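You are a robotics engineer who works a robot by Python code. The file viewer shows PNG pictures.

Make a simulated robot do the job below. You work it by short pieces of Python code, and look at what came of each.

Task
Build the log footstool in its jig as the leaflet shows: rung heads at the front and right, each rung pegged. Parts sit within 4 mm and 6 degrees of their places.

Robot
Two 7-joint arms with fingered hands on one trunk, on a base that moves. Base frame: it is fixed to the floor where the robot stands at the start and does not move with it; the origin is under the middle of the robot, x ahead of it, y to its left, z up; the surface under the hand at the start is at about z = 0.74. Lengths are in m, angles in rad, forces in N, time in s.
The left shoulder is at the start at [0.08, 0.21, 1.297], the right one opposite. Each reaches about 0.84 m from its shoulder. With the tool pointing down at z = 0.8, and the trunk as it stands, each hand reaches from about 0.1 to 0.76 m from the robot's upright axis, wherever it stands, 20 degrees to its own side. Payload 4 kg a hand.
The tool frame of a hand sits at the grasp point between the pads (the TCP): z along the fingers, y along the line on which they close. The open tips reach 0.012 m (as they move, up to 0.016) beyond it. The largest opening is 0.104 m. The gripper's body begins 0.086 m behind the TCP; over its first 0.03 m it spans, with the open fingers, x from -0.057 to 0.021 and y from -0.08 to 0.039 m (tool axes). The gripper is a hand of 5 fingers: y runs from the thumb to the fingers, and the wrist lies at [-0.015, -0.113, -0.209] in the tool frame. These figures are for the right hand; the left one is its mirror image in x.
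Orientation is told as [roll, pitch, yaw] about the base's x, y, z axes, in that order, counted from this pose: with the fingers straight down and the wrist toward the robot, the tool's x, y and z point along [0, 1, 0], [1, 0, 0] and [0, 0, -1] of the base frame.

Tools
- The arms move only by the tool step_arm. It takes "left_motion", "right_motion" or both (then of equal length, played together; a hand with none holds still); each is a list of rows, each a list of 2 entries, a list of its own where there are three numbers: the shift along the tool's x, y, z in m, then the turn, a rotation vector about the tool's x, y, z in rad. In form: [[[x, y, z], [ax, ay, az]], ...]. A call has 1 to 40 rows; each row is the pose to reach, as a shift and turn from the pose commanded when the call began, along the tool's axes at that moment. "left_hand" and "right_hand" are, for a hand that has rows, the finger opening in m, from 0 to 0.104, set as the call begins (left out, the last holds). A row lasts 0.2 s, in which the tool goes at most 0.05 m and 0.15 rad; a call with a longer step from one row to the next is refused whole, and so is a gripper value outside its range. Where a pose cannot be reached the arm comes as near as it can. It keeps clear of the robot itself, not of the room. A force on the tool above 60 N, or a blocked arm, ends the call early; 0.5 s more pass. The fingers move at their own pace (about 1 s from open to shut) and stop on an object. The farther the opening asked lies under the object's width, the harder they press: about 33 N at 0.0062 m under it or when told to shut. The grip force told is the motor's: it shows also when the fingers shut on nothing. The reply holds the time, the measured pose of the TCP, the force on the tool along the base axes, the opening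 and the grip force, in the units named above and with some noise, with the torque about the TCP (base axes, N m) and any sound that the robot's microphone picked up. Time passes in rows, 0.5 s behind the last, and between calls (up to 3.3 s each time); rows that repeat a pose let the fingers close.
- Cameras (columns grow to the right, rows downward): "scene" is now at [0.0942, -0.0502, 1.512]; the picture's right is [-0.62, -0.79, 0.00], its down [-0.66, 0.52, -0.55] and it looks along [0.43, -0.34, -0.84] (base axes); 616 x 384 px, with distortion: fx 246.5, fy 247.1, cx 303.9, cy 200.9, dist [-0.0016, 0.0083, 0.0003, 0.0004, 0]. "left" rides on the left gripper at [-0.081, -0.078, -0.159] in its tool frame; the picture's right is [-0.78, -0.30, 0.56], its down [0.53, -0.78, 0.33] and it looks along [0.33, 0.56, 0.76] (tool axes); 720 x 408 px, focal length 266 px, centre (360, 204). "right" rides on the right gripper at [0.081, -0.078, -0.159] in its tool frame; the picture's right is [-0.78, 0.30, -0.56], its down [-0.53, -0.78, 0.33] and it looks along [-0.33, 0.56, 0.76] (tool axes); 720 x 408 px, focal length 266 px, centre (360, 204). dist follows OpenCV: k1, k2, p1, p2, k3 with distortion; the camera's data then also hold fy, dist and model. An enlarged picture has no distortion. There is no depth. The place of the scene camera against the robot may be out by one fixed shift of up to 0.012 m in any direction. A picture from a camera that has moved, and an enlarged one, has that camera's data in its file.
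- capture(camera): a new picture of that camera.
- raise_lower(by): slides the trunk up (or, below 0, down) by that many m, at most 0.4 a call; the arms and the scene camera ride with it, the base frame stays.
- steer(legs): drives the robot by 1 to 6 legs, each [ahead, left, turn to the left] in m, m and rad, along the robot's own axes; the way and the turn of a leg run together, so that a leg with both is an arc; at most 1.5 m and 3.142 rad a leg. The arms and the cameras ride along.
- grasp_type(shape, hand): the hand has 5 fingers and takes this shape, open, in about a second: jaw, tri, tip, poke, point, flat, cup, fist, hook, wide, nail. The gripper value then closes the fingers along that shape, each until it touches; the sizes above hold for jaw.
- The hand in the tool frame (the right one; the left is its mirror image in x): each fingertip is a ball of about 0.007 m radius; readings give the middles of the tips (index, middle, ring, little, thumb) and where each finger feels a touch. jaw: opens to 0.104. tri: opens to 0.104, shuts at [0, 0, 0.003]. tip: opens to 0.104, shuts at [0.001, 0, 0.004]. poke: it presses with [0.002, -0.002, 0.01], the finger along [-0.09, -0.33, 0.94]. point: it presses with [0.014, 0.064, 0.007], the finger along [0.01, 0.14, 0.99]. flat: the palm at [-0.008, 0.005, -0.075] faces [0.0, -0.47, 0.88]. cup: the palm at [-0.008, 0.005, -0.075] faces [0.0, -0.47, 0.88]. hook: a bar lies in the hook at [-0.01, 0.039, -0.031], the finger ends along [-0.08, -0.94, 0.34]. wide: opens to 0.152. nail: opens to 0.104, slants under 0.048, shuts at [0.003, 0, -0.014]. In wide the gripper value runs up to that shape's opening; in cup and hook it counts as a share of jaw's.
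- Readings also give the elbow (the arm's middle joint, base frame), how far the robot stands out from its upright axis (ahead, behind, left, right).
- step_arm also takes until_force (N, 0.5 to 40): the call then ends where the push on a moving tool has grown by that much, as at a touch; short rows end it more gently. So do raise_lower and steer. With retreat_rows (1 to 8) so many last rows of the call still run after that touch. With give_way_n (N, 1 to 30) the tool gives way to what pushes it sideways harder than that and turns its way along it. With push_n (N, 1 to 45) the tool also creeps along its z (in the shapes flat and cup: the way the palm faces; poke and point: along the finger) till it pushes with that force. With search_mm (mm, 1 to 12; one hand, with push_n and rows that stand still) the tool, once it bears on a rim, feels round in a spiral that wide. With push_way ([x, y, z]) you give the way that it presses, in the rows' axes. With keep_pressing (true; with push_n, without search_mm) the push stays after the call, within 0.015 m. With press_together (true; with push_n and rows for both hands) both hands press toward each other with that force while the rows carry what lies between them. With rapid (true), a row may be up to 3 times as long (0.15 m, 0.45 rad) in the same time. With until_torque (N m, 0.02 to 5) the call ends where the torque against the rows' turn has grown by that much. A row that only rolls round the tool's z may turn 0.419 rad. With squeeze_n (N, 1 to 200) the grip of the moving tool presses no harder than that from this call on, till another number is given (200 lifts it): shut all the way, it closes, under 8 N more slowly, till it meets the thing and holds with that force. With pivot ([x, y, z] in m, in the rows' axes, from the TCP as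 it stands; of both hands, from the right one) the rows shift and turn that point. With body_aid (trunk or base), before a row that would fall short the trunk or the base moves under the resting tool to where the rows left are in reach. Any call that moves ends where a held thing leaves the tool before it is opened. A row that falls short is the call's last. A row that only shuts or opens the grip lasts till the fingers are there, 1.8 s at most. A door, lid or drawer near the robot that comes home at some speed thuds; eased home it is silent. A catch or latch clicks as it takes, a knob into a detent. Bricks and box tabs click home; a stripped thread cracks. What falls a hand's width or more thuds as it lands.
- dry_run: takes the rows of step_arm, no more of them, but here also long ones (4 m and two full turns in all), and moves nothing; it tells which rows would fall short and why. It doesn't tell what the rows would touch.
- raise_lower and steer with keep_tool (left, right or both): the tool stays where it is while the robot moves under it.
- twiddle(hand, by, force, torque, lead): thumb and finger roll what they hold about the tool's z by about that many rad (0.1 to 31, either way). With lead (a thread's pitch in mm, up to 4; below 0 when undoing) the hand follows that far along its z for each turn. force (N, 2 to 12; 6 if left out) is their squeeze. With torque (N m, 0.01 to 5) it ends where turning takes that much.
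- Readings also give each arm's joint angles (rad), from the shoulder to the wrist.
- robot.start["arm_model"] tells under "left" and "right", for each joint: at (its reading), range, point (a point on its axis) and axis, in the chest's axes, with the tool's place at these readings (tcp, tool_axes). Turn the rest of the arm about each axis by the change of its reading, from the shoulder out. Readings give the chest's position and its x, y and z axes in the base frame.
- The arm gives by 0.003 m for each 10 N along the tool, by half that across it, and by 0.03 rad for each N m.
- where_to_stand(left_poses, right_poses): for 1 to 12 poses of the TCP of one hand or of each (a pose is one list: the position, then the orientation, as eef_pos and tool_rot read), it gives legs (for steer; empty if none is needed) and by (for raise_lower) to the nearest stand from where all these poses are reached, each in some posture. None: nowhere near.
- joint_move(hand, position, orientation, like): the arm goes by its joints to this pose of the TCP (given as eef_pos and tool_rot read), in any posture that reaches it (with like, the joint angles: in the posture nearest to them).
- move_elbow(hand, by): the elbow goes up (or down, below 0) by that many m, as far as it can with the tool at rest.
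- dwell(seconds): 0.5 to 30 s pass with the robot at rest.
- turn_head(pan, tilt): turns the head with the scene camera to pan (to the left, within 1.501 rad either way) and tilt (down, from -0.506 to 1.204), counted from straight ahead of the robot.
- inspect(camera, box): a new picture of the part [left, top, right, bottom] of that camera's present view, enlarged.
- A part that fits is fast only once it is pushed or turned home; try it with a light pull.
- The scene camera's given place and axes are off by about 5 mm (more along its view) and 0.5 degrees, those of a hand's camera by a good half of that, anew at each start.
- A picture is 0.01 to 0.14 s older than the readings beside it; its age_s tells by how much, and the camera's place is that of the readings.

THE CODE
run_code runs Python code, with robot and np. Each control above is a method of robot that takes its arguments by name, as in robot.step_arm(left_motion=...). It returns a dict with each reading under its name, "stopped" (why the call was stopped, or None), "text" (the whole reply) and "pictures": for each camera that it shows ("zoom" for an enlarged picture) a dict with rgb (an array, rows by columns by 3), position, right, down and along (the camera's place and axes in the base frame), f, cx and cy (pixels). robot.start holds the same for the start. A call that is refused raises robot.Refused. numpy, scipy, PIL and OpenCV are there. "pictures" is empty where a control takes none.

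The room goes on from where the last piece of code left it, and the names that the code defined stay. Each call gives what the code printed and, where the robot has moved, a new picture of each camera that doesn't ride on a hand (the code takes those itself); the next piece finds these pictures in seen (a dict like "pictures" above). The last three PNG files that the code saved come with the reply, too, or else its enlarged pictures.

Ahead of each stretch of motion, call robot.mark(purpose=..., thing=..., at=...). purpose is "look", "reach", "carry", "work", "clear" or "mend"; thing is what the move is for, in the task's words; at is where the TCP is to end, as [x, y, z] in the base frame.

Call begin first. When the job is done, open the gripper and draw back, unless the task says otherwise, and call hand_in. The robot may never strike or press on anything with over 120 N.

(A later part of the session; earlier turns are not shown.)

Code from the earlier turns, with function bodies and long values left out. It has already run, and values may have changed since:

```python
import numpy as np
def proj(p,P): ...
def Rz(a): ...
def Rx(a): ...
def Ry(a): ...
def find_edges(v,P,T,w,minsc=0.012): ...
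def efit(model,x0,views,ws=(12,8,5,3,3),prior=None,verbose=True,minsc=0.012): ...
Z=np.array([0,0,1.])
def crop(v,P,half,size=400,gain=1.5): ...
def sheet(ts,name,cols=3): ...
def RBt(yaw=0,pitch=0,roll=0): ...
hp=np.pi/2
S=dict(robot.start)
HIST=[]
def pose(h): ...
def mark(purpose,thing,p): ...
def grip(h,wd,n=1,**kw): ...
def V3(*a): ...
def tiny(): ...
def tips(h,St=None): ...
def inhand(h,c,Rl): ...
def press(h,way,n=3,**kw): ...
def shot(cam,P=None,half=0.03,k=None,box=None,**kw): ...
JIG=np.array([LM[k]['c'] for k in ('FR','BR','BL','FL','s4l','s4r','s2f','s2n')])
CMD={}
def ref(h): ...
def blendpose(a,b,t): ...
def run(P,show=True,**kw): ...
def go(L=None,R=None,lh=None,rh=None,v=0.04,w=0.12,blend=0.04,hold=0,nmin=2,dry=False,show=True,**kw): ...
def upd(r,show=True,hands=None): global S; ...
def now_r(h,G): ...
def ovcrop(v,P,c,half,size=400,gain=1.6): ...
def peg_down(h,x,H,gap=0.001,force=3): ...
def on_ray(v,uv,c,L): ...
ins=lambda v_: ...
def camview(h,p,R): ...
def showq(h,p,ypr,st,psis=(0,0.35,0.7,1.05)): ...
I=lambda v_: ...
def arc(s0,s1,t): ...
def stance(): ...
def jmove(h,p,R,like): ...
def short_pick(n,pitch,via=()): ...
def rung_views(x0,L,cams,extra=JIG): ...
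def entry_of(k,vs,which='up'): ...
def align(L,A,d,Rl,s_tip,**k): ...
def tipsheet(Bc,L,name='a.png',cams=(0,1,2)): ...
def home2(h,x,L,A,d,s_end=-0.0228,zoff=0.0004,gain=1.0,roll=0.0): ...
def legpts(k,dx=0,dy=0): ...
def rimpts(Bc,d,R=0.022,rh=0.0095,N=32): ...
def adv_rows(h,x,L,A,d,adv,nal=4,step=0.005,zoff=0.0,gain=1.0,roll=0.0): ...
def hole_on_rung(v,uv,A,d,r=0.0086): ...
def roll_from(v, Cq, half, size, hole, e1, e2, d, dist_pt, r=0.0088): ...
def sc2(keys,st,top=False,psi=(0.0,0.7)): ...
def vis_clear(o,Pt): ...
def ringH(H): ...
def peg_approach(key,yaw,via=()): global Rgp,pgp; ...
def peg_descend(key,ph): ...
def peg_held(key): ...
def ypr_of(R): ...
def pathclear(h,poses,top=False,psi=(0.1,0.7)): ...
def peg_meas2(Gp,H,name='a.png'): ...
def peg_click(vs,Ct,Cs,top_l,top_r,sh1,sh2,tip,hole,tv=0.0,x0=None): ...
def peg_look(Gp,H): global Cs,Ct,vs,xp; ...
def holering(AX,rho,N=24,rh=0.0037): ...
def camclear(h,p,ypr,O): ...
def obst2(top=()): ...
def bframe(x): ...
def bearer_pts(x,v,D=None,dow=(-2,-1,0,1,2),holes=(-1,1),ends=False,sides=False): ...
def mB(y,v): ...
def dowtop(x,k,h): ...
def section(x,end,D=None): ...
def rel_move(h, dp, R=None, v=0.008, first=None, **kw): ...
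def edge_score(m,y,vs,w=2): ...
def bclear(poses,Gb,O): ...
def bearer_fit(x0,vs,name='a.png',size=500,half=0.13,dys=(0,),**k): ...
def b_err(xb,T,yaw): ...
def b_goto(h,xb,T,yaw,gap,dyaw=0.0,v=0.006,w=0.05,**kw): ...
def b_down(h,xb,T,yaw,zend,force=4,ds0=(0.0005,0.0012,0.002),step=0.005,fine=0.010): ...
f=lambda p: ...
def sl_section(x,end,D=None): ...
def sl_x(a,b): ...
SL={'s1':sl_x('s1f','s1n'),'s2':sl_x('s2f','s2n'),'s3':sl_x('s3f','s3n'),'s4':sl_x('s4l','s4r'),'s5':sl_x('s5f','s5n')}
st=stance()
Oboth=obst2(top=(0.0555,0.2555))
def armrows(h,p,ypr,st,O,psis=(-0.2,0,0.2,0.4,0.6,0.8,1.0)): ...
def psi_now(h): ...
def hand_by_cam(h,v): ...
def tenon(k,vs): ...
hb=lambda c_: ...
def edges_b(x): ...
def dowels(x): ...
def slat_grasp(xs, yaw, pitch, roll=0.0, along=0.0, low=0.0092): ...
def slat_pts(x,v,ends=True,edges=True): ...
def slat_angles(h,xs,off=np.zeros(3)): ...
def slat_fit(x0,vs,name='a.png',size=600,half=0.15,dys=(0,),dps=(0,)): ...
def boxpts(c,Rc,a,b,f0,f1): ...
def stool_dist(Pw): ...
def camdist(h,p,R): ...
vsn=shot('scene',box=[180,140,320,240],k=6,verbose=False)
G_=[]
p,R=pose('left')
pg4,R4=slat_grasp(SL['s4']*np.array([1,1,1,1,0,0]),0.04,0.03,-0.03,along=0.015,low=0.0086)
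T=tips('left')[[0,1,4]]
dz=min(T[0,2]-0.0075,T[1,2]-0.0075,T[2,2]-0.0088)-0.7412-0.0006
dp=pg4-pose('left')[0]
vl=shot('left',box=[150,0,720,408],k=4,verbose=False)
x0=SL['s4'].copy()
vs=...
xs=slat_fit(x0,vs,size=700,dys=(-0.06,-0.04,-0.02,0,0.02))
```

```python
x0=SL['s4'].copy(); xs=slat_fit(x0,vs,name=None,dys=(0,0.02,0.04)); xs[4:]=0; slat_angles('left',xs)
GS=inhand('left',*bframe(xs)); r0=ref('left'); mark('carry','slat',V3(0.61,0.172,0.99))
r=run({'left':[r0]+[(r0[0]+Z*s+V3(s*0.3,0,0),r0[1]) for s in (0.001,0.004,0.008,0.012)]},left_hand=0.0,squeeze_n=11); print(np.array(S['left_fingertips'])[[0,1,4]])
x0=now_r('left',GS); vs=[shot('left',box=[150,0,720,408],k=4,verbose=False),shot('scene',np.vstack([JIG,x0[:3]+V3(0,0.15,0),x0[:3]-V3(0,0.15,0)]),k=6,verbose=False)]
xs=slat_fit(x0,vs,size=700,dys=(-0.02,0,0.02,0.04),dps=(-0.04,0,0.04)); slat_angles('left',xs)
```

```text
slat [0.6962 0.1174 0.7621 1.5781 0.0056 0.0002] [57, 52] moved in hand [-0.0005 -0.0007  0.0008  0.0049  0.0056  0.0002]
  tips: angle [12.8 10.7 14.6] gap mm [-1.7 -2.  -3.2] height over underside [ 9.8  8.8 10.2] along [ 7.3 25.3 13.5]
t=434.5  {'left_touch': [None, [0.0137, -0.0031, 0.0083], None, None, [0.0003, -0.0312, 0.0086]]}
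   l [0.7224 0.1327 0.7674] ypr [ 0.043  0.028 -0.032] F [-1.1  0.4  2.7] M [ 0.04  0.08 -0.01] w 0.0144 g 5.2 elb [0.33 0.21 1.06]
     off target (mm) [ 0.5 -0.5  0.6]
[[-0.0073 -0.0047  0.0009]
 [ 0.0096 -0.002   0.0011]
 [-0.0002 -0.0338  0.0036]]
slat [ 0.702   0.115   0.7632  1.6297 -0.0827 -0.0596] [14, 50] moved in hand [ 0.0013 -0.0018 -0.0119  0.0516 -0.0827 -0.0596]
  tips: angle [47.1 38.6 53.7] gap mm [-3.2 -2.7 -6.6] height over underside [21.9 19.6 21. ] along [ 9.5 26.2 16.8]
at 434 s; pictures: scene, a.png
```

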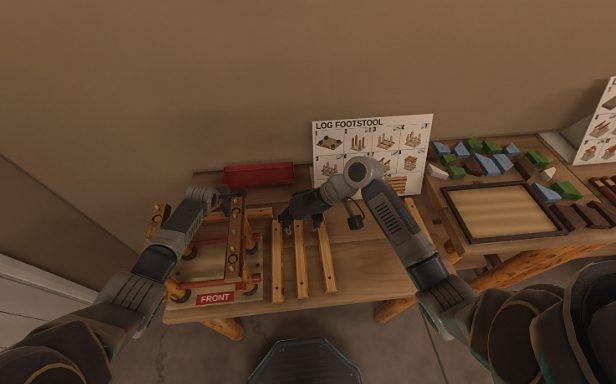

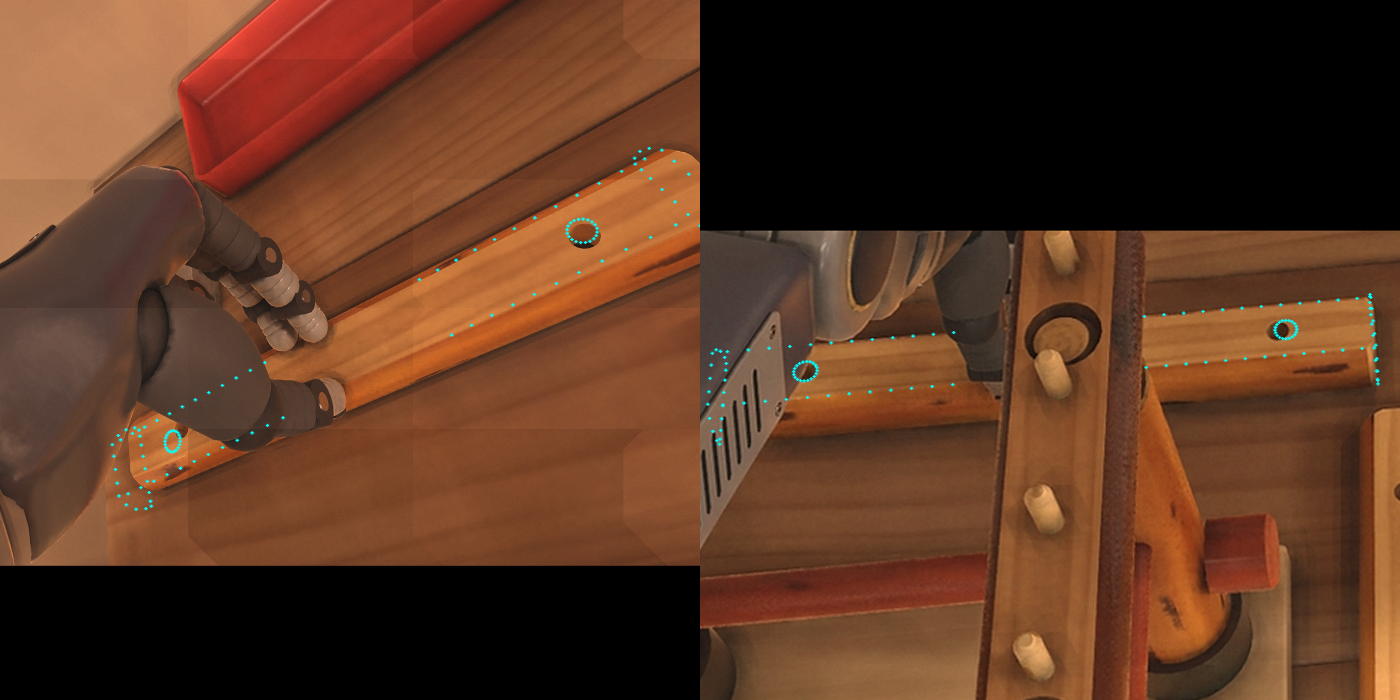

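```python
def slat_flat(x0,vs,name='a.png',size=700,dys=(0,),dus=(0,)):
    def full(y): return np.r_[y[0],y[1],0.7613,y[2],0,0]
    m=lambda y,v: slat_pts(full(y),v); best=None; s_=Rz(x0[3])[:,1]
    for dy in dys:
      for du in dus:
        y=efit(m,np.r_[x0[:2]+s_[:2]*du,x0[3]+dy],vs,ws=(16,10,6,4,3,3),prior=[.003,.003,.03],verbose=False); ns=[]
        for v in vs:
            P_,T_=m(y,v); e_,n_,ok=find_edges(v,P_,T_,3); ns.append(int((ok&(np.abs(((proj(v,P_)-e_)*n_).sum(1))<0.8)).sum()))
        if best is None or sum(ns)>sum(best[1]): best=(y,ns)
    y=full(best[0]); print('slat',y,best[1])
    if name: sheet([ovcrop(v,np.vstack([slat_pts(y,v)[0],sl_section(y,1)[::3],sl_section(y,-1)[::3]]),y[:3],0.15,size,1.8) for v in vs],name)
    return y
SL['s4']=slat_flat(np.r_[0.702,0.116,0.7613,hp+0.02,0,0],vs,dys=(-0.02,0,0.02),dus=(-0.003,0,0.003)); slat_angles('left',SL['s4'])
print(HIST[-1]['text'][:1500])
```

```text
slat [0.7034 0.1173 0.7613 1.575  0.     0.    ] [48, 37]
  tips: angle [55.8 51.2 52.8] gap mm [-1.6 -1.1 -3.3] height over underside [25.6 24.7 23.5] along [ 7.9 24.8 13.7]
time_s: 434.5
left_eef_pos: [0.7302, -0.0794, 0.7674]
left_tool_rot: [-0.032, 0.028, -0.247]
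left_wrist_force: [-0.9, 0.7, 2.7]
left_moment: [0.06, 0.07, -0.01]
left_gripper_width: 0.0144
left_grasp_force: 5.2
left_shape: tri
left_fingertips: [[-0.0073, -0.0047, 0.0009], [0.0096, -0.002, 0.0011], [0.025, -0.0046, -0.0653], [0.0371, -0.0052, -0.0704], [-0.0002, -0.0338, 0.0036]]
left_touch: [-, [0.0137, -0.0031, 0.0083], -, -, [0.0003, -0.0312, 0.0086]]
left_joint angles: [0.377, 0.674, -0.848, 0.707, 0.358, -0.628, 0.314]
left_elbow: [0.373, 0.1052, 1.0625]
right_eef_pos: [0.464, -0.2552, 0.9357]
right_tool_rot: [0.001, -0.114, 1.261]
right_wrist_force: [-0.9, 0.5, -1.0]
right_moment: [-0.01, -0.02, 0.0]
right_gripper_width: 0.0511
right_grasp_force: 0.0
right_shape: tri
right_fingertips: [[0.0086, 0.0315, 0.0044], [-0.0087, 0.0331, 0.0043], [-0.0251, -0.0069, -0.0568], [-0.0352, -0.0074, -0.0615], [-0.0001, -0.034, 0.0027]]
right_joint angles: [0.518, 0.471, -0.876, 1.55, 1.051, -1.492, -1.073]
right_elbow: [0.1551, -0.4318, 1.0304]
left joints allow a turn about the tool's z of: [0.698, -1.047]
trunk travel left (down, up): [-0.68, 0.16]
robot x, y, heading: [0.0642, -0.1034, -0.289]
stands out: [0.677, 0.27, 0.357, 0.351]
chest position: [0.0649, -0.1062, 1.3055]
chest axes: [[0.9587, -0.2843, -0.0022], [0.2843, 0.9587, -0.0001], [0.0022, -0.0005, 1.0]]
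head pan, tilt: [-0.101, 0.949]
at 434 s; pictures: a.png
```

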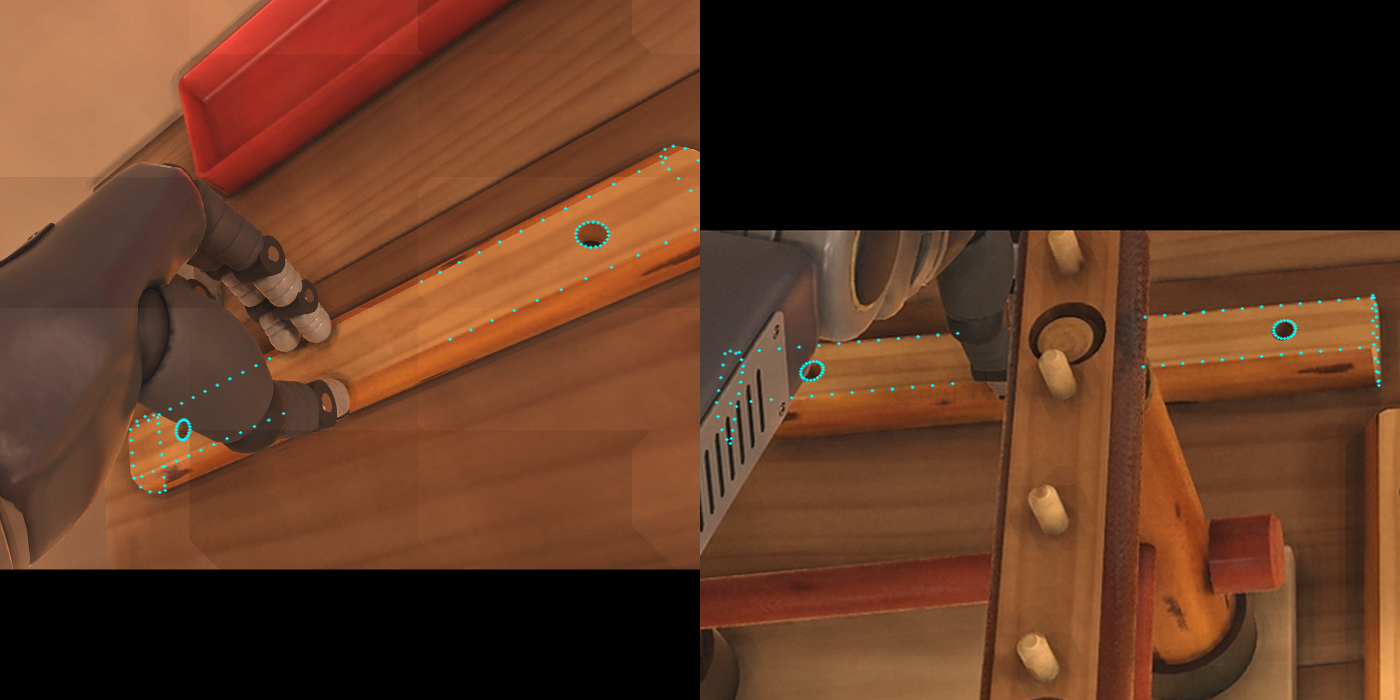

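```python
pg4,R4=slat_grasp(SL['s4'],0.01,0.02,-0.03,along=0.012,low=0.008); pg4[0]+=0.010; print(pg4,camdist('left',pg4,R4),camdist('left',pg4+Z*0.012,R4),armrows('left',pg4,ypr_of(R4),st,Oboth,psis=(0.4,0.7,0.9)))
mark('mend','slat',pg4); r0=ref('left'); p,R=pose('left'); pa=pg4+V3(0.003,0,0.014)
run({'left':[r0]+[blendpose(r0,(pa,R4),t) for t in (0.15,0.55,0.9,1.0)]},left_hand=0.072); slat_angles('left',SL['s4'])
T=tips('left')[[0,1,4]]; dz=min(T[0,2]-0.0072,T[1,2]-0.0072,T[2,2]-0.0086)-0.7412; dp=pg4-pose('left')[0]; dp[2]=-dz; print(dp)
rel_move('left',dp,R=R4,v=0.005,until_force=2.0); slat_angles('left',SL['s4'])
tiny()
```

```text
contact angles [ 8.3 14.5]
[0.7142 0.1294 0.7543] (0.011, 0.0199) (0.0051, 0.0145) q4 0.67 0.028 0.026 0.022 hand [-0.003, 0.002, 0.054, 0.028]
t=436.8  
   l [0.7178 0.1289 0.7674] ypr [ 0.01   0.023 -0.028] F [ 0.7 -0.4  0.3] M [-0.04 -0.01  0.  ] w 0.0707 g 0.0 elb [0.32 0.21 1.06]
     off target (mm) [ 0.6 -0.4 -0.9]
  tips: angle [16.4 16.5 33.3] gap mm [32.3 32.3  8.4] height over underside [21.  21.1 23.8] along [ 3.  20.5 11.3]
[-0.0036  0.0004 -0.0139]
t=438.3  
   l [0.7122 0.1301 0.7536] ypr [ 0.011  0.024 -0.028] F [-0.2  0.  -0.1] M [ 0.    0.02 -0.01] w 0.0707 g 0.0 elb [0.32 0.2  1.06]
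     off target (mm) [-1.7  0.5 -0.4]
  tips: angle [3.4 3.6 9.7] gap mm [24.4 24.3  8.5] height over underside [ 7.1  7.2 10.1] along [ 4.3 21.7 12.4]
at 438 s; pictures: scene, t.png
```

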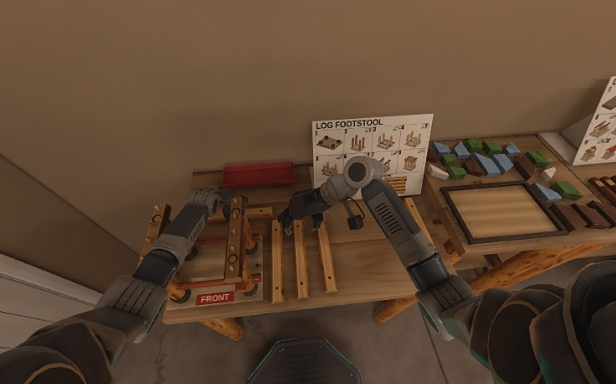

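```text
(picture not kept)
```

```python
grip('left',0.0,squeeze_n=7.9); print(np.array(S['left_fingertips'])[[0,1,4]]); slat_angles('left',SL['s4'])
if S['left_grasp_force']>7:
    GS=inhand('left',*bframe(SL['s4'])); r0=ref('left'); mark('carry','slat',V3(0.60,0.168,0.99))
    r=run({'left':[(r0[0]+Z*s+V3(s*0.35,0,0),r0[1]) for s in (0.001,0.004,0.008,0.013)]}); print(np.array(S['left_fingertips'])[[0,1,4]])
x0=now_r('left',GS); vs=[shot('left',box=[150,0,720,408],k=4,verbose=False),shot('scene',np.vstack([JIG,x0[:3]+V3(0,0.15,0),x0[:3]-V3(0,0.15,0)]),k=6,verbose=False)]
xs=slat_fit(x0,vs,size=700,dys=(-0.02,0,0.02),dps=(-0.04,0,0.04)); slat_angles('left',xs)
```

```text
t=440.8  {'left_mean force': [-0.08, -0.16, 0.14], 'left_touch': [[-0.008, 0.0097, 0.0064], [0.0087, 0.0106, 0.0062], None, None, [0.0001, -0.0293, 0.0054]]}
   l [0.7122 0.1302 0.7541] ypr [ 0.011  0.024 -0.028] F [0.2 0.4 1.4] M [-0.01 -0.    0.03] w 0.0322 g 8.0 elb [0.32 0.2  1.06]
[[-0.0087  0.0152  0.0033]
 [ 0.0089  0.0159  0.0039]
 [ 0.0003 -0.034   0.0034]]
  tips: angle [12.6  9.9 13.8] gap mm [-3.1 -2.7 -1.7] height over underside [ 9.4  8.3 10.2] along [ 4.2 21.8 12.9]
t=442.1  {'left_touch': [None, [0.0096, 0.0046, 0.0102], None, None, [0.0004, -0.0221, 0.0083]]}
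   l [0.7176 0.1292 0.7679] ypr [ 0.01   0.021 -0.025] F [-0.1  0.4  2.4] M [0.02 0.02 0.  ] w 0.0184 g 5.4 elb [0.32 0.21 1.06]
     off target (mm) [-0.  -0.7  1.1]
[[-0.0079  0.0081  0.0029]
 [ 0.0087  0.0081  0.0028]
 [ 0.     -0.0237  0.0025]]
slat [ 0.712   0.1091  0.7676  1.6139 -0.1574 -0.1491] [24, 27] moved in hand [ 0.0032 -0.0072 -0.0075  0.04   -0.1544 -0.1461]
  tips: angle [35.5 26.1 37.7] gap mm [-11.2 -12.6  -5.2] height over underside [13.6 10.7 17.8] along [11.1 27.4 20.1]
at 442 s; pictures: scene, a.png
```

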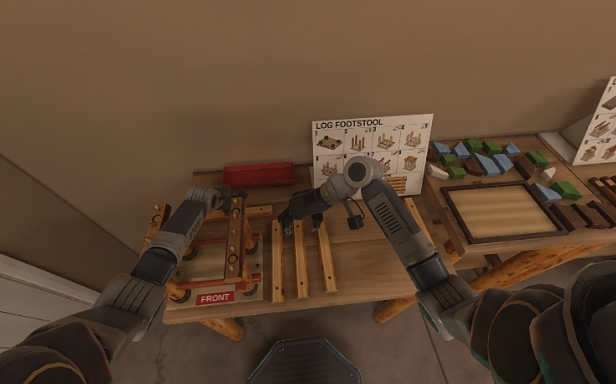

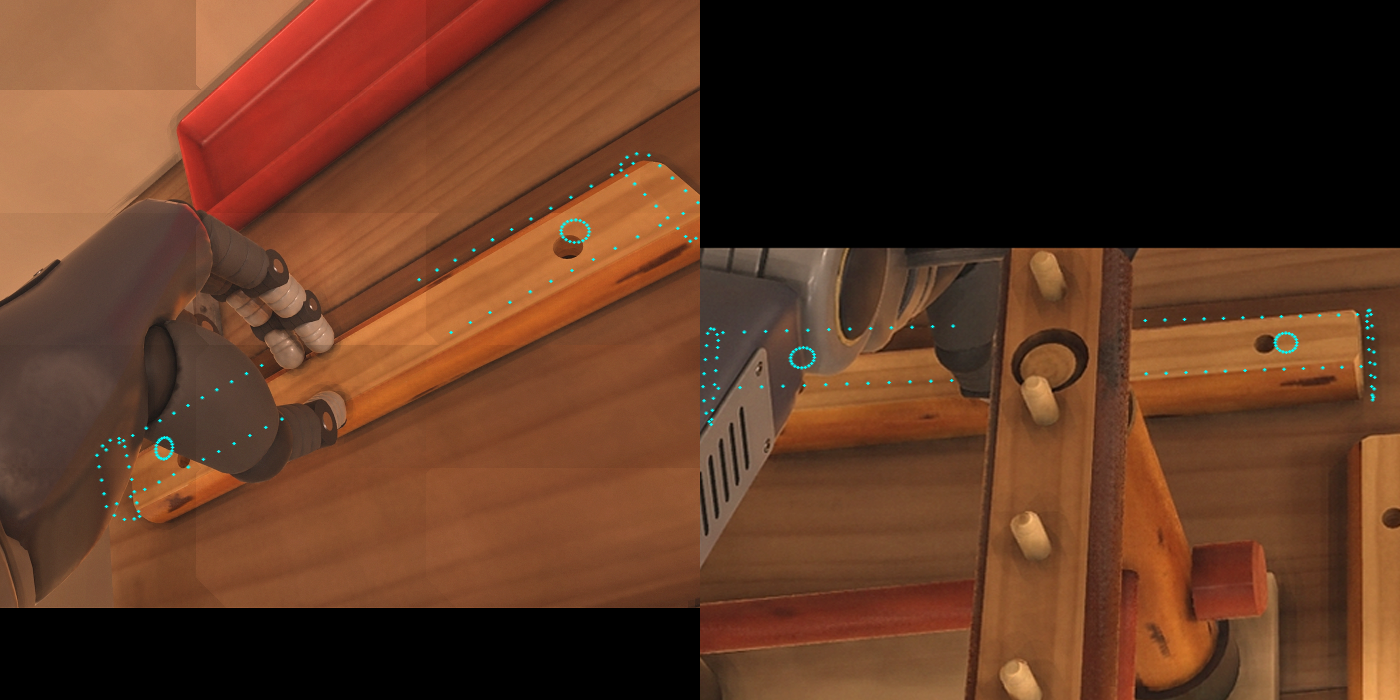

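```python
SL['s4']=slat_flat(np.r_[0.710,0.117,0.7613,hp+0.02,0,0],vs,name=None,dys=(-0.02,0,0.02),dus=(-0.003,0,0.003))
mark('mend','slat',V3(SL['s4'][0],0.125,0.745))
upd(robot.grasp_type(shape='nail',hand='left'),True,['left']); print(np.array(S['left_fingertips'])); CMD['left']=None
r0=ref('left'); run({'left':[(r0[0]+V3(0.001,0,0.001),r0[1])]*4},left_hand=0.048); print(np.array(S['left_fingertips'])); print(tips('left'))
vl=shot('left',box=[150,0,720,408],k=5,verbose=False); p,R=pose('left'); T=tips('left')
sheet([ovcrop(vl,T[[0,4]],p+Z*0.01,0.06,800,2.0)],'a.png')
```

```text
slat [0.709  0.1182 0.7613 1.5886 0.     0.    ] [27, 47]
t=443.0  
   l [0.7185 0.1291 0.7663] ypr [ 0.012  0.024 -0.029] F [ 0.3 -0.  -0.1] M [ 0.03 -0.01  0.  ] w 0.0914 g 0.2 elb [0.32 0.21 1.06]
[[-0.0027  0.057   0.0032]
 [ 0.0088 -0.0041 -0.0453]
 [ 0.0253 -0.0095 -0.0583]
 [ 0.0371 -0.008  -0.0652]
 [-0.0006 -0.0576  0.0016]]
t=444.5  {'left_mean force': [0.25, -0.08, 0.0]}
   l [0.7187 0.1295 0.7681] ypr [ 0.012  0.024 -0.029] F [-0.3 -0.4 -0.4] M [ 0.02 -0.    0.04] w 0.0485 g 0.0 elb [0.32 0.21 1.06]
     off target (mm) [-0.8  0.4  0.8]
[[-0.0013  0.031  -0.0136]
 [ 0.0097 -0.0039 -0.0464]
 [ 0.0244 -0.0083 -0.0564]
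 [ 0.0357 -0.0089 -0.0622]
 [-0.0011 -0.0313 -0.0129]]
[[0.75   0.129  0.781 ]
 [0.7157 0.1405 0.8143]
 [0.7114 0.1555 0.824 ]
 [0.7108 0.1669 0.8294]
 [0.6877 0.1284 0.7818]]
at 444 s; pictures: scene, a.png
```

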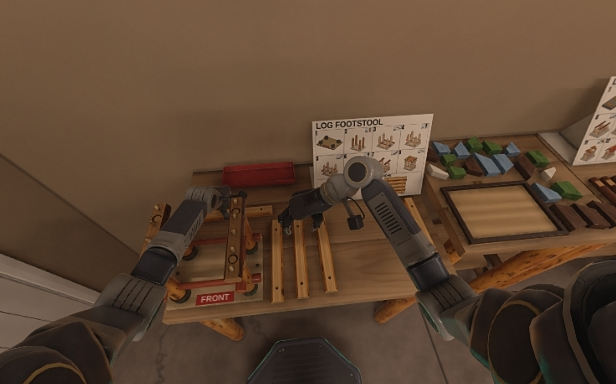

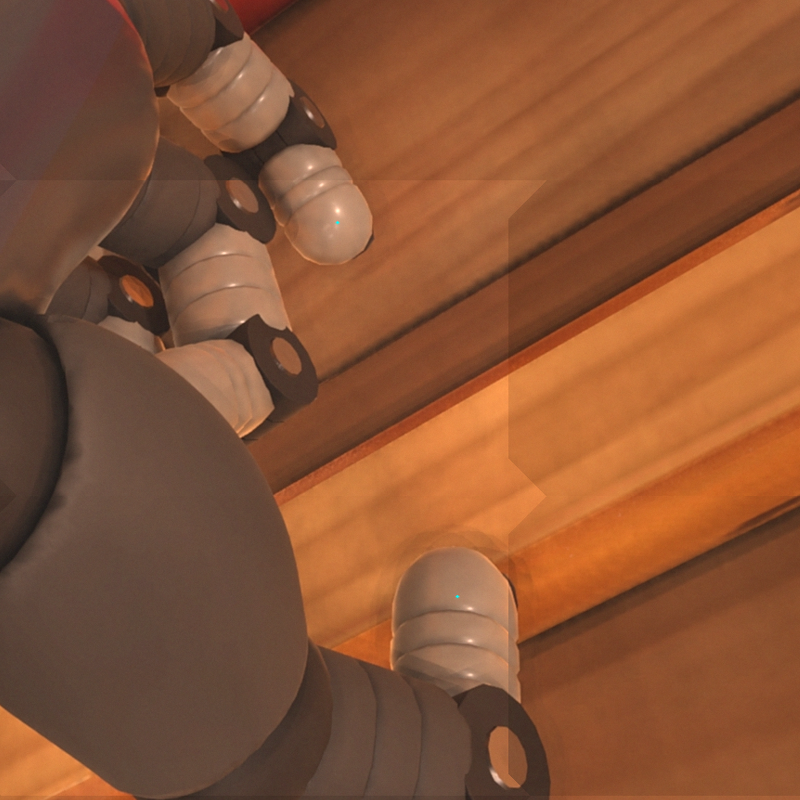

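```python
xs4=SL['s4']; c,Rm=bframe(xs4); R4=RBt(xs4[3]-hp,0.02,-0.06); MN=V3(-0.0012,-0.0001,-0.0133)
pm=c+Rm[:,0]*0.003; pm[2]=0.7502; pg4=pm-R4@MN
for dz in (0,0.015,0.03): print(camdist('left',pg4+Z*dz,R4),armrows('left',pg4+Z*dz,ypr_of(R4),st,Oboth,psis=(0.4,0.7,0.9)))
vs=[shot('left',box=[150,0,720,408],k=4,verbose=False),shot('scene',np.vstack([JIG,c+V3(0,0.15,0),c-V3(0,0.15,0)]),k=6,verbose=False)]
xs4=slat_flat(xs4,vs,dys=(-0.01,0,0.01),dus=(-0.001,0,0.001)); print(pg4)
```

```text
(0.009, 0.0157) q4 0.61 0.026 0.025 0.021 hand [0.004, 0.005, 0.043, 0.026]
(0.0074, 0.0163) q4 0.69 0.025 0.024 0.020 hand [-0.006, -0.003, 0.048, 0.025]
(0.0, 0.0091) q4 0.77 0.027 0.024 0.021 hand [-0.014, -0.005, 0.044, 0.026]
slat [0.7084 0.1175 0.7613 1.5803 0.     0.    ] [37, 23]
[0.7088 0.1216 0.7369]
at 444 s; pictures: a.png
```

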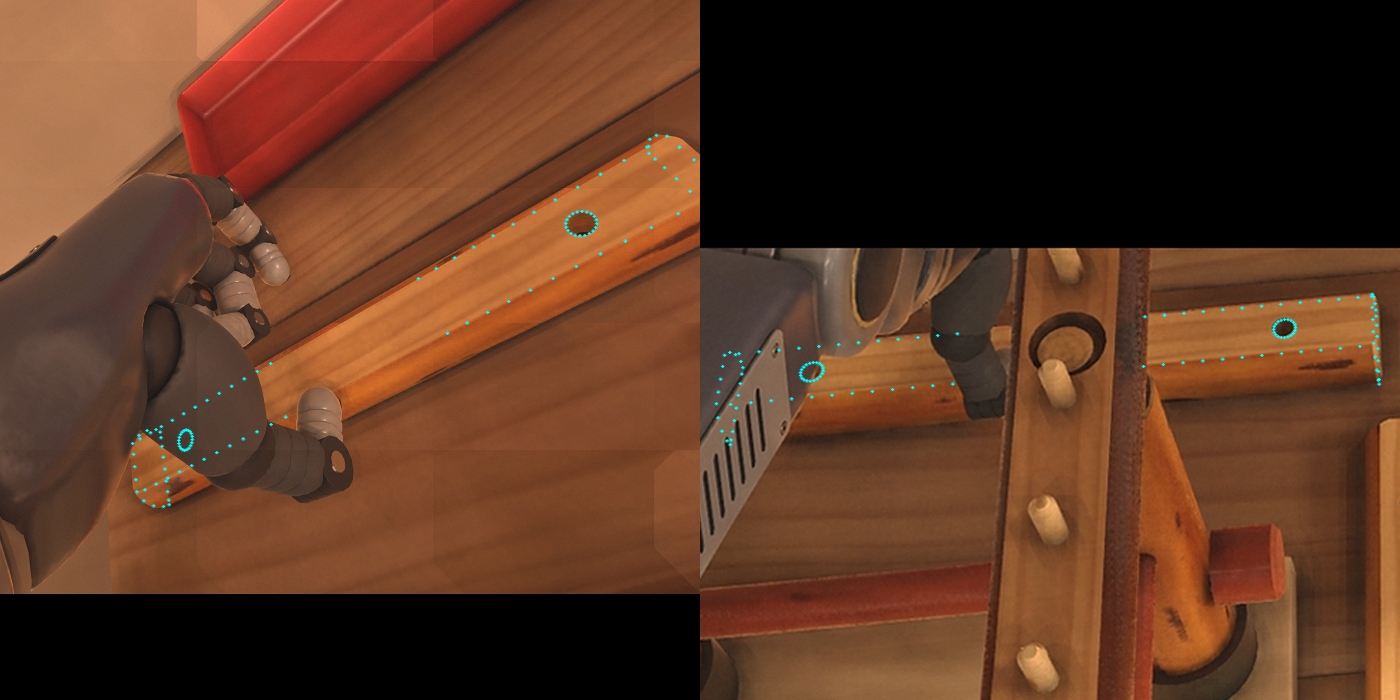

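```python
SL['s4']=xs4; c,Rm=bframe(xs4); R4=RBt(xs4[3]-hp+0.01,0.02,-0.06); pm=c+Rm[:,0]*0.003; pm[2]=0.7502; pg4=pm-R4@MN
p,R=pose('left'); r0=ref('left'); o=r0[0]-p
mark('mend','slat',pg4); go(L=[(pg4+o+V3(0.0006,0,0.015),R4,0.005),(pg4+o+Z*0.003,R4)],v=0.006,until_force=2.5)
def nail_angles(h,xs):
    c,Rm=bframe(xs); cc=c-Rm[:,2]*0.016; T=tips(h)[[0,4]]-cc; y_=T@Rm[:,1]; z_=T@Rm[:,2]
    print('  tips: angle',np.round(np.degrees(np.arctan2(z_,abs(y_))),1),'gap mm',np.round((np.hypot(y_,z_)-0.0277)*1000,1),'height',np.round((z_+0.004)*1000,1),'along',np.round(T@Rm[:,0]*1000,1),'tool',np.array(S[h+'_fingertips'])[[0,4]].tolist())
nail_angles('left',xs4)
press('left',-Z,n=4,push_n=3); CMD['left']=None; nail_angles('left',xs4)
vl=shot('left',box=[250,100,560,408],k=6,verbose=False); sheet([crop(vl,pm,0.05,700,2.0)],'a.png')
```

```text
t=446.8  
   l [0.7079 0.121  0.7402] ypr [ 0.013  0.02  -0.056] F [ 0.3 -1.   0.1] M [-0.02  0.05 -0.01] w 0.0487 g 0.0 elb [0.32 0.2  1.05]
     off target (mm) [-0.7  0.3  0.7]
  tips: angle [14.4 17.3] gap mm [4.1 5.5] height [11.9 13.9] along [3.  3.3] tool [[-0.0013, 0.031, -0.0136], [-0.0009, -0.0315, -0.0143]]
t=448.1  {'left_mean force': [-0.02, -0.38, 1.61], 'left_touch': [None, [0.0108, 0.0132, -0.0231], None, None, None]}
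   l [0.7088 0.1217 0.7384] ypr [ 0.01   0.016 -0.053] F [-0.2 -1.7  3.8] M [ 0.06 -0.05 -0.02] w 0.0487 g 0.0 elb [0.32 0.2  1.06]
  tips: angle [11.2 14.5] gap mm [4.6 4.1] height [10.3 11.9] along [3.6 4. ] tool [[-0.0013, 0.031, -0.0136], [-0.0009, -0.0315, -0.0143]]
at 448 s; pictures: scene, a.png
```

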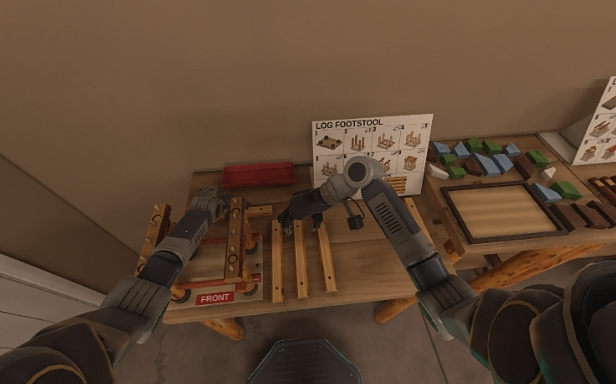

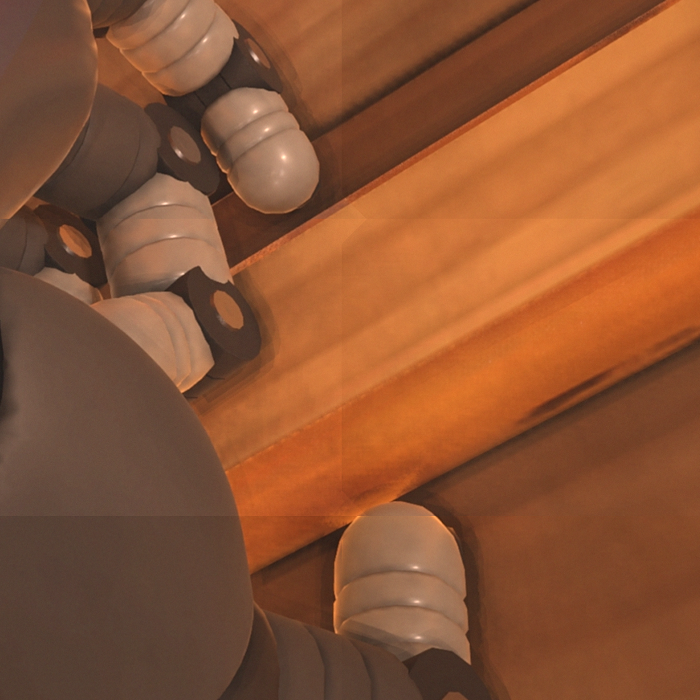

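```python
p,R=pose('left'); pv=p+R@MN; D=Rx(0.055)@Ry(-0.02); pt_=pv+D@(p-pv)+V3(0.0032,0.002,0); print(ypr_of(D@R),camdist('left',pt_-Z*0.002,D@R),camclear('left',pt_-Z*0.002,ypr_of(D@R),Oboth))
w_=[float(a) for a in R.T@(-Z)]
run({'left':[blendpose((p,R),(pt_,D@R),t) for t in (0.3,0.7,1,1,1,1)]},push_n=3,push_way=w_); nail_angles('left',xs4)
vl=shot('left',box=[250,100,560,408],k=6,verbose=False); vsn=shot('scene',box=[150,160,280,260],k=6,verbose=False); sheet([crop(vl,pm,0.05,650,2.0),crop(vsn,V3(0.6,0.11,0.95),0.1,650,2.0)],'a.png')
```

```text
[ 0.0098 -0.0045  0.0018] (0.0119, 0.011) [np.float64(0.001), np.float64(0.006), np.float64(0.039), np.float64(0.017)]
t=449.5  {'left_mean force': [-0.41, 0.52, 2.89], 'left_touch': [None, [0.0102, 0.0092, -0.0229], None, None, None]}
   l [0.7117 0.1227 0.7375] ypr [ 0.014 -0.007 -0.005] F [-0.4  0.1  2.8] M [ 0.04 -0.03 -0.04] w 0.0487 g 0.0 elb [0.32 0.2  1.05]
     off target (mm) [-0.6 -1.7 -0.9]
  tips: angle [10.  12.6] gap mm [7.2 1.2] height [10.  10.3] along [4.1 4.2] tool [[-0.0013, 0.031, -0.0136], [-0.0009, -0.0315, -0.0143]]
at 450 s; pictures: scene, a.png
```

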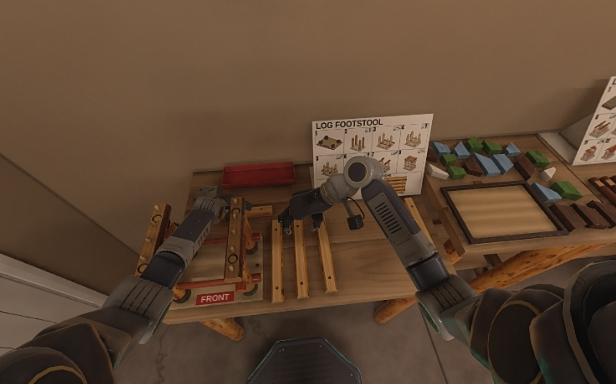

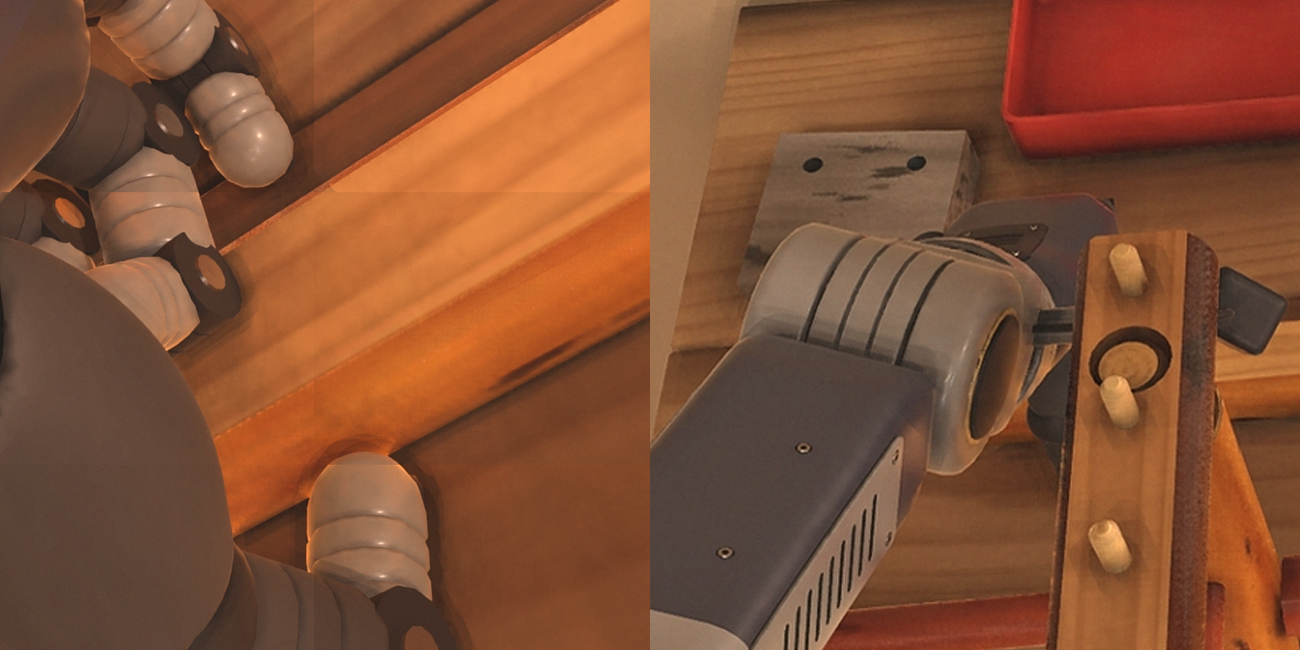

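```python
CMD['left']=None; p,R=pose('left'); mark('mend','slat',p+V3(0.012,0.033,0.001))
run({'left':[(p+Z*0.0012,R)]*2},left_hand=0.0,squeeze_n=5); nail_angles('left',xs4)
r0=ref('left'); go(L=[(r0[0]+V3(0.012,0.033,0),r0[1])],v=0.008)
x1=xs4.copy(); x1[:2]+=[0.012,0.033]
vs=[shot('left',box=[150,0,720,408],k=4,verbose=False),shot('scene',np.vstack([JIG,x1[:3]+V3(0,0.15,0),x1[:3]-V3(0,0.15,0)]),k=6,verbose=False)]
xs4=slat_flat(x1,vs,dys=(-0.03,-0.015,0,0.015,0.03),dus=(-0.002,0,0.002)); nail_angles('left',xs4)
```

```text
t=450.4  {'left_touch': [[-0.002, 0.0175, -0.0118], None, None, None, [-0.0007, -0.0234, -0.0128]]}
   l [0.712  0.1229 0.7378] ypr [ 0.017 -0.006 -0.008] F [0.6 0.5 0.9] M [0. 0. 0.] w 0.0355 g 5.1 elb [0.32 0.2  1.05]
     off target (mm) [ 0.3  0.2 -0.9]
  tips: angle [15.3 16.9] gap mm [-1.4 -0.8] height [10.9 11.8] along [3.9 4.4] tool [[-0.0018, 0.0218, -0.0143], [-0.0009, -0.0293, -0.0155]]
t=452.3  {'left_touch': [[0.0006, 0.019, -0.0099], None, None, None, [0.0017, -0.0198, -0.0082]]}
   l [0.7251 0.1571 0.7369] ypr [ 0.017 -0.006 -0.008] F [-0.2 -0.7  0.4] M [-0.02 -0.03  0.04] w 0.0347 g 4.4 elb [0.33 0.2  1.07]
     off target (mm) [ 1.2  1.3 -1.3]
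slat [0.7235 0.1507 0.7613 1.605  0.     0.    ] [35, 23]
  tips: angle [13.2 14.7] gap mm [-2.  -2.7] height [ 9.9 10.4] along [3.9 5. ] tool [[-0.0021, 0.0233, -0.0141], [-0.0019, -0.0259, -0.0149]]
at 452 s; pictures: scene, a.png
```

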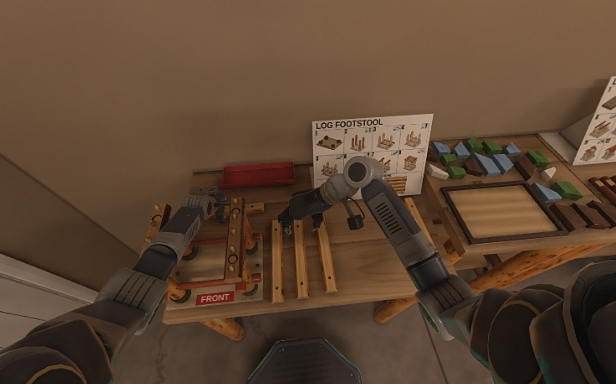

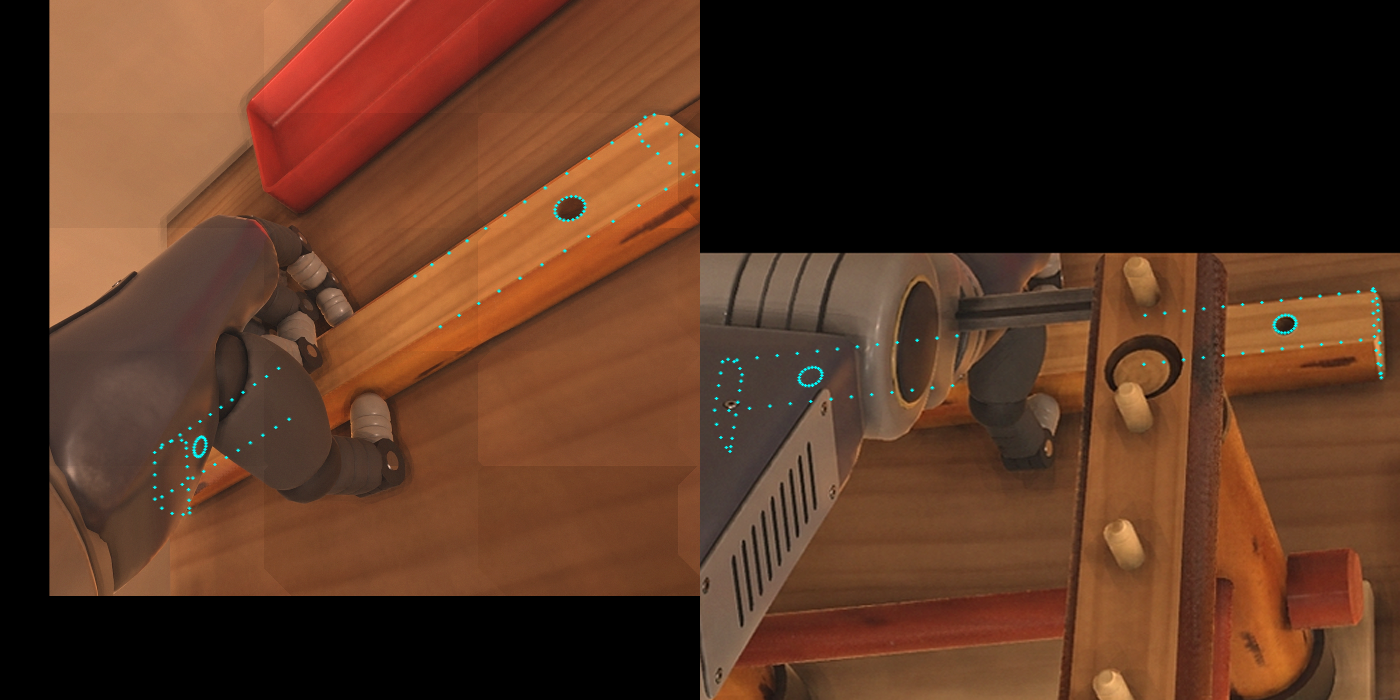

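```python
SL['s4']=xs4; c,Rm=bframe(xs4); R4=RBt(xs4[3]-hp,0.012,0.17); pm=c+Rm[:,0]*0.005; pm[2]=0.7512; pg4=pm-R4@MN
for dz,du in ((0,0),(0.015,0.002),(0.03,0.005),(0.05,0.008)): print(camdist('left',pg4+V3(du,0,dz),R4),armrows('left',pg4+V3(du,0,dz),ypr_of(R4),st,Oboth,psis=(0.4,0.7,0.9)))
p,R=pose('left'); r0=ref('left'); o=r0[0]-p; mark('mend','slat',pg4)
run({'left':[r0]+[blendpose(r0,(pg4+o,R4),t) for t in (0.15,0.5,0.85,1)]},left_hand=0.048); nail_angles('left',xs4)
CMD['left']=None; press('left',-Z,n=5,push_n=3); nail_angles('left',xs4)
vl=shot('left',box=[250,100,560,408],k=6,verbose=False); vsn=shot('scene',box=[150,160,280,260],k=6,verbose=False); sheet([crop(vl,pm,0.05,650,2.0),crop(vsn,V3(0.6,0.11,0.95),0.1,650,2.0)],'a.png')
```

```text
(0.0167, 0.0247) q4 0.52 0.015 0.016 0.016 hand [0.009, 0.022, 0.053, 0.017]
(0.0207, 0.0288) q4 0.59 0.015 0.016 0.016 hand [0.016, 0.015, 0.057, 0.016]
(0.0264, 0.0324) q4 0.65 0.018 0.019 0.019 hand [0.013, 0.014, 0.055, 0.019]
(0.0216, 0.0314) q4 0.73 0.026 0.026 0.026 hand [0.008, 0.017, 0.051, 0.026]
t=454.5  
   l [0.723  0.1594 0.7397] ypr [0.035 0.014 0.171] F [-0.2  0.4 -0.7] M [0.02 0.02 0.02] w 0.0479 g 0.1 elb [0.34 0.19 1.07]
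     off target (mm) [0.5 0.9 0.7]
  tips: angle [15.4 14.1] gap mm [4.1 5.7] height [12.4 12.1] along [4.4 4.6] tool [[-0.0018, 0.0306, -0.015], [-0.0018, -0.0324, -0.0138]]
t=455.8  {'left_mean force': [-0.11, 0.16, 1.32], 'left_touch': [None, [0.0094, 0.0127, -0.0239], None, None, None]}
   l [0.7237 0.1582 0.7353] ypr [0.032 0.013 0.171] F [-0.3  0.5  3.6] M [ 0.03 -0.09  0.01] w 0.0479 g 0.0 elb [0.34 0.19 1.07]
  tips: angle [7.4 6.7] gap mm [3.8 4.3] height [8.1 7.7] along [3.1 3.5] tool [[-0.0018, 0.0306, -0.015], [-0.0018, -0.0324, -0.0138]]
at 456 s; pictures: scene, a.png
```

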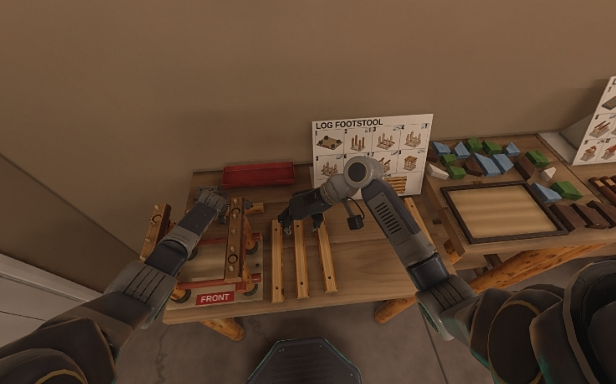

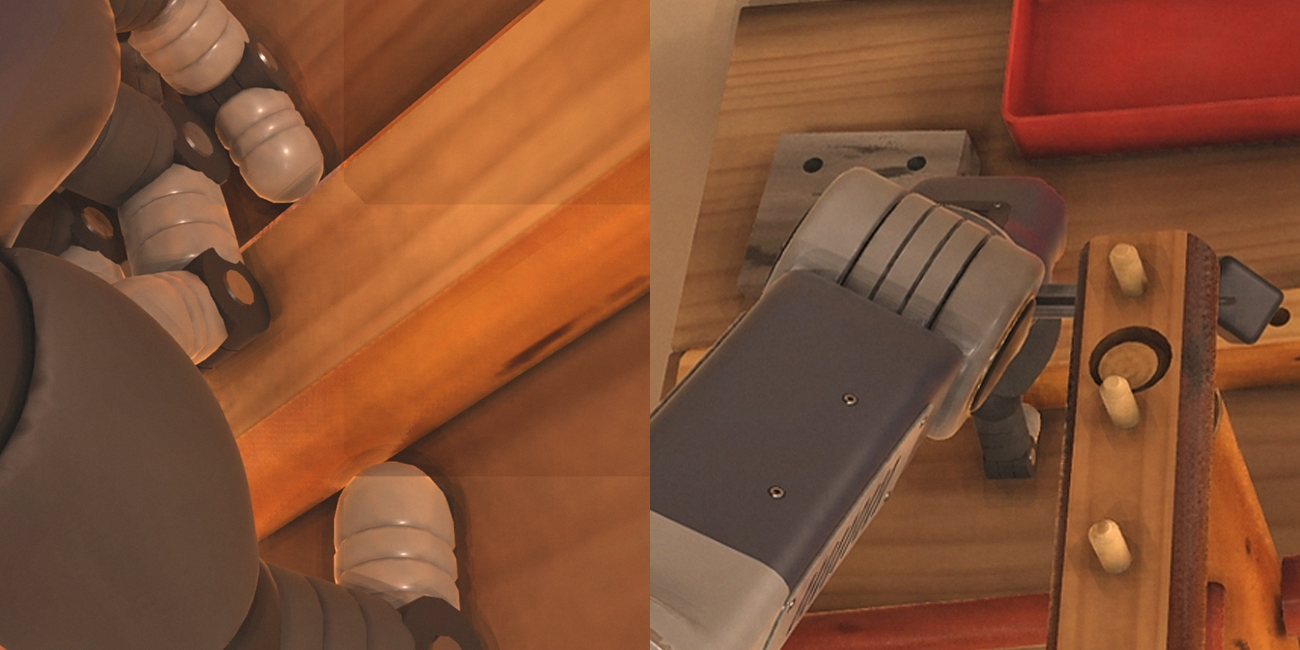

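```python
CMD['left']=None; p,R=pose('left')
run({'left':[(p+Z*0.0008,R)]*2},left_hand=0.0,squeeze_n=7.9); nail_angles('left',xs4)
GS=inhand('left',*bframe(xs4)); r0=ref('left'); mark('carry','slat',V3(0.59,0.163,0.975))
r=run({'left':[(r0[0]+Z*s,r0[1]) for s in (0.002,0.006)]}); x0=now_r('left',GS); nail_angles('left',x0)
vs=[shot('left',box=[150,0,720,408],k=4,verbose=False),shot('scene',np.vstack([JIG,x0[:3]+V3(0,0.15,0),x0[:3]-V3(0,0.15,0)]),k=6,verbose=False)]
xs=slat_fit(x0,vs,size=700,dys=(-0.02,0,0.02),dps=(-0.04,0,0.04))
```

```text
t=457.5  {'left_touch': [[0.0004, 0.0197, -0.0117], None, None, None, [-0.0007, -0.0201, -0.0099]]}
   l [0.7227 0.1589 0.7355] ypr [0.034 0.018 0.169] F [0.1 0.6 1.7] M [-0.03  0.05  0.  ] w 0.0355 g 7.7 elb [0.34 0.19 1.07]
     off target (mm) [-0.9  0.7 -0.6]
  tips: angle [ 6.1 12.8] gap mm [-2.6 -1. ] height [6.7 9.9] along [4.3 4.4] tool [[-0.0017, 0.0252, -0.0134], [-0.0012, -0.0259, -0.0157]]
t=458.3  {'left_touch': [[-0.0011, 0.0189, -0.0115], None, None, None, [0.0002, -0.021, -0.01]]}
   l [0.7225 0.1591 0.7398] ypr [0.036 0.016 0.169] F [-0.5  0.5 -0.5] M [-0.02 -0.01  0.03] w 0.035 g 7.1 elb [0.34 0.19 1.07]
     off target (mm) [-0.7  0.6 -2. ]
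  tips: angle [ 8.2 11.3] gap mm [-3.7 -0.7] height [7.4 9.3] along [3.9 4.1] tool [[-0.002, 0.024, -0.0142], [-0.0016, -0.0263, -0.0151]]
slat [ 0.7227  0.1492  0.7661  1.5997 -0.0286 -0.0586] [40, 25] moved in hand [-0.0005 -0.0017  0.0005 -0.0073 -0.0286 -0.0566]
at 458 s; pictures: scene, a.png
```

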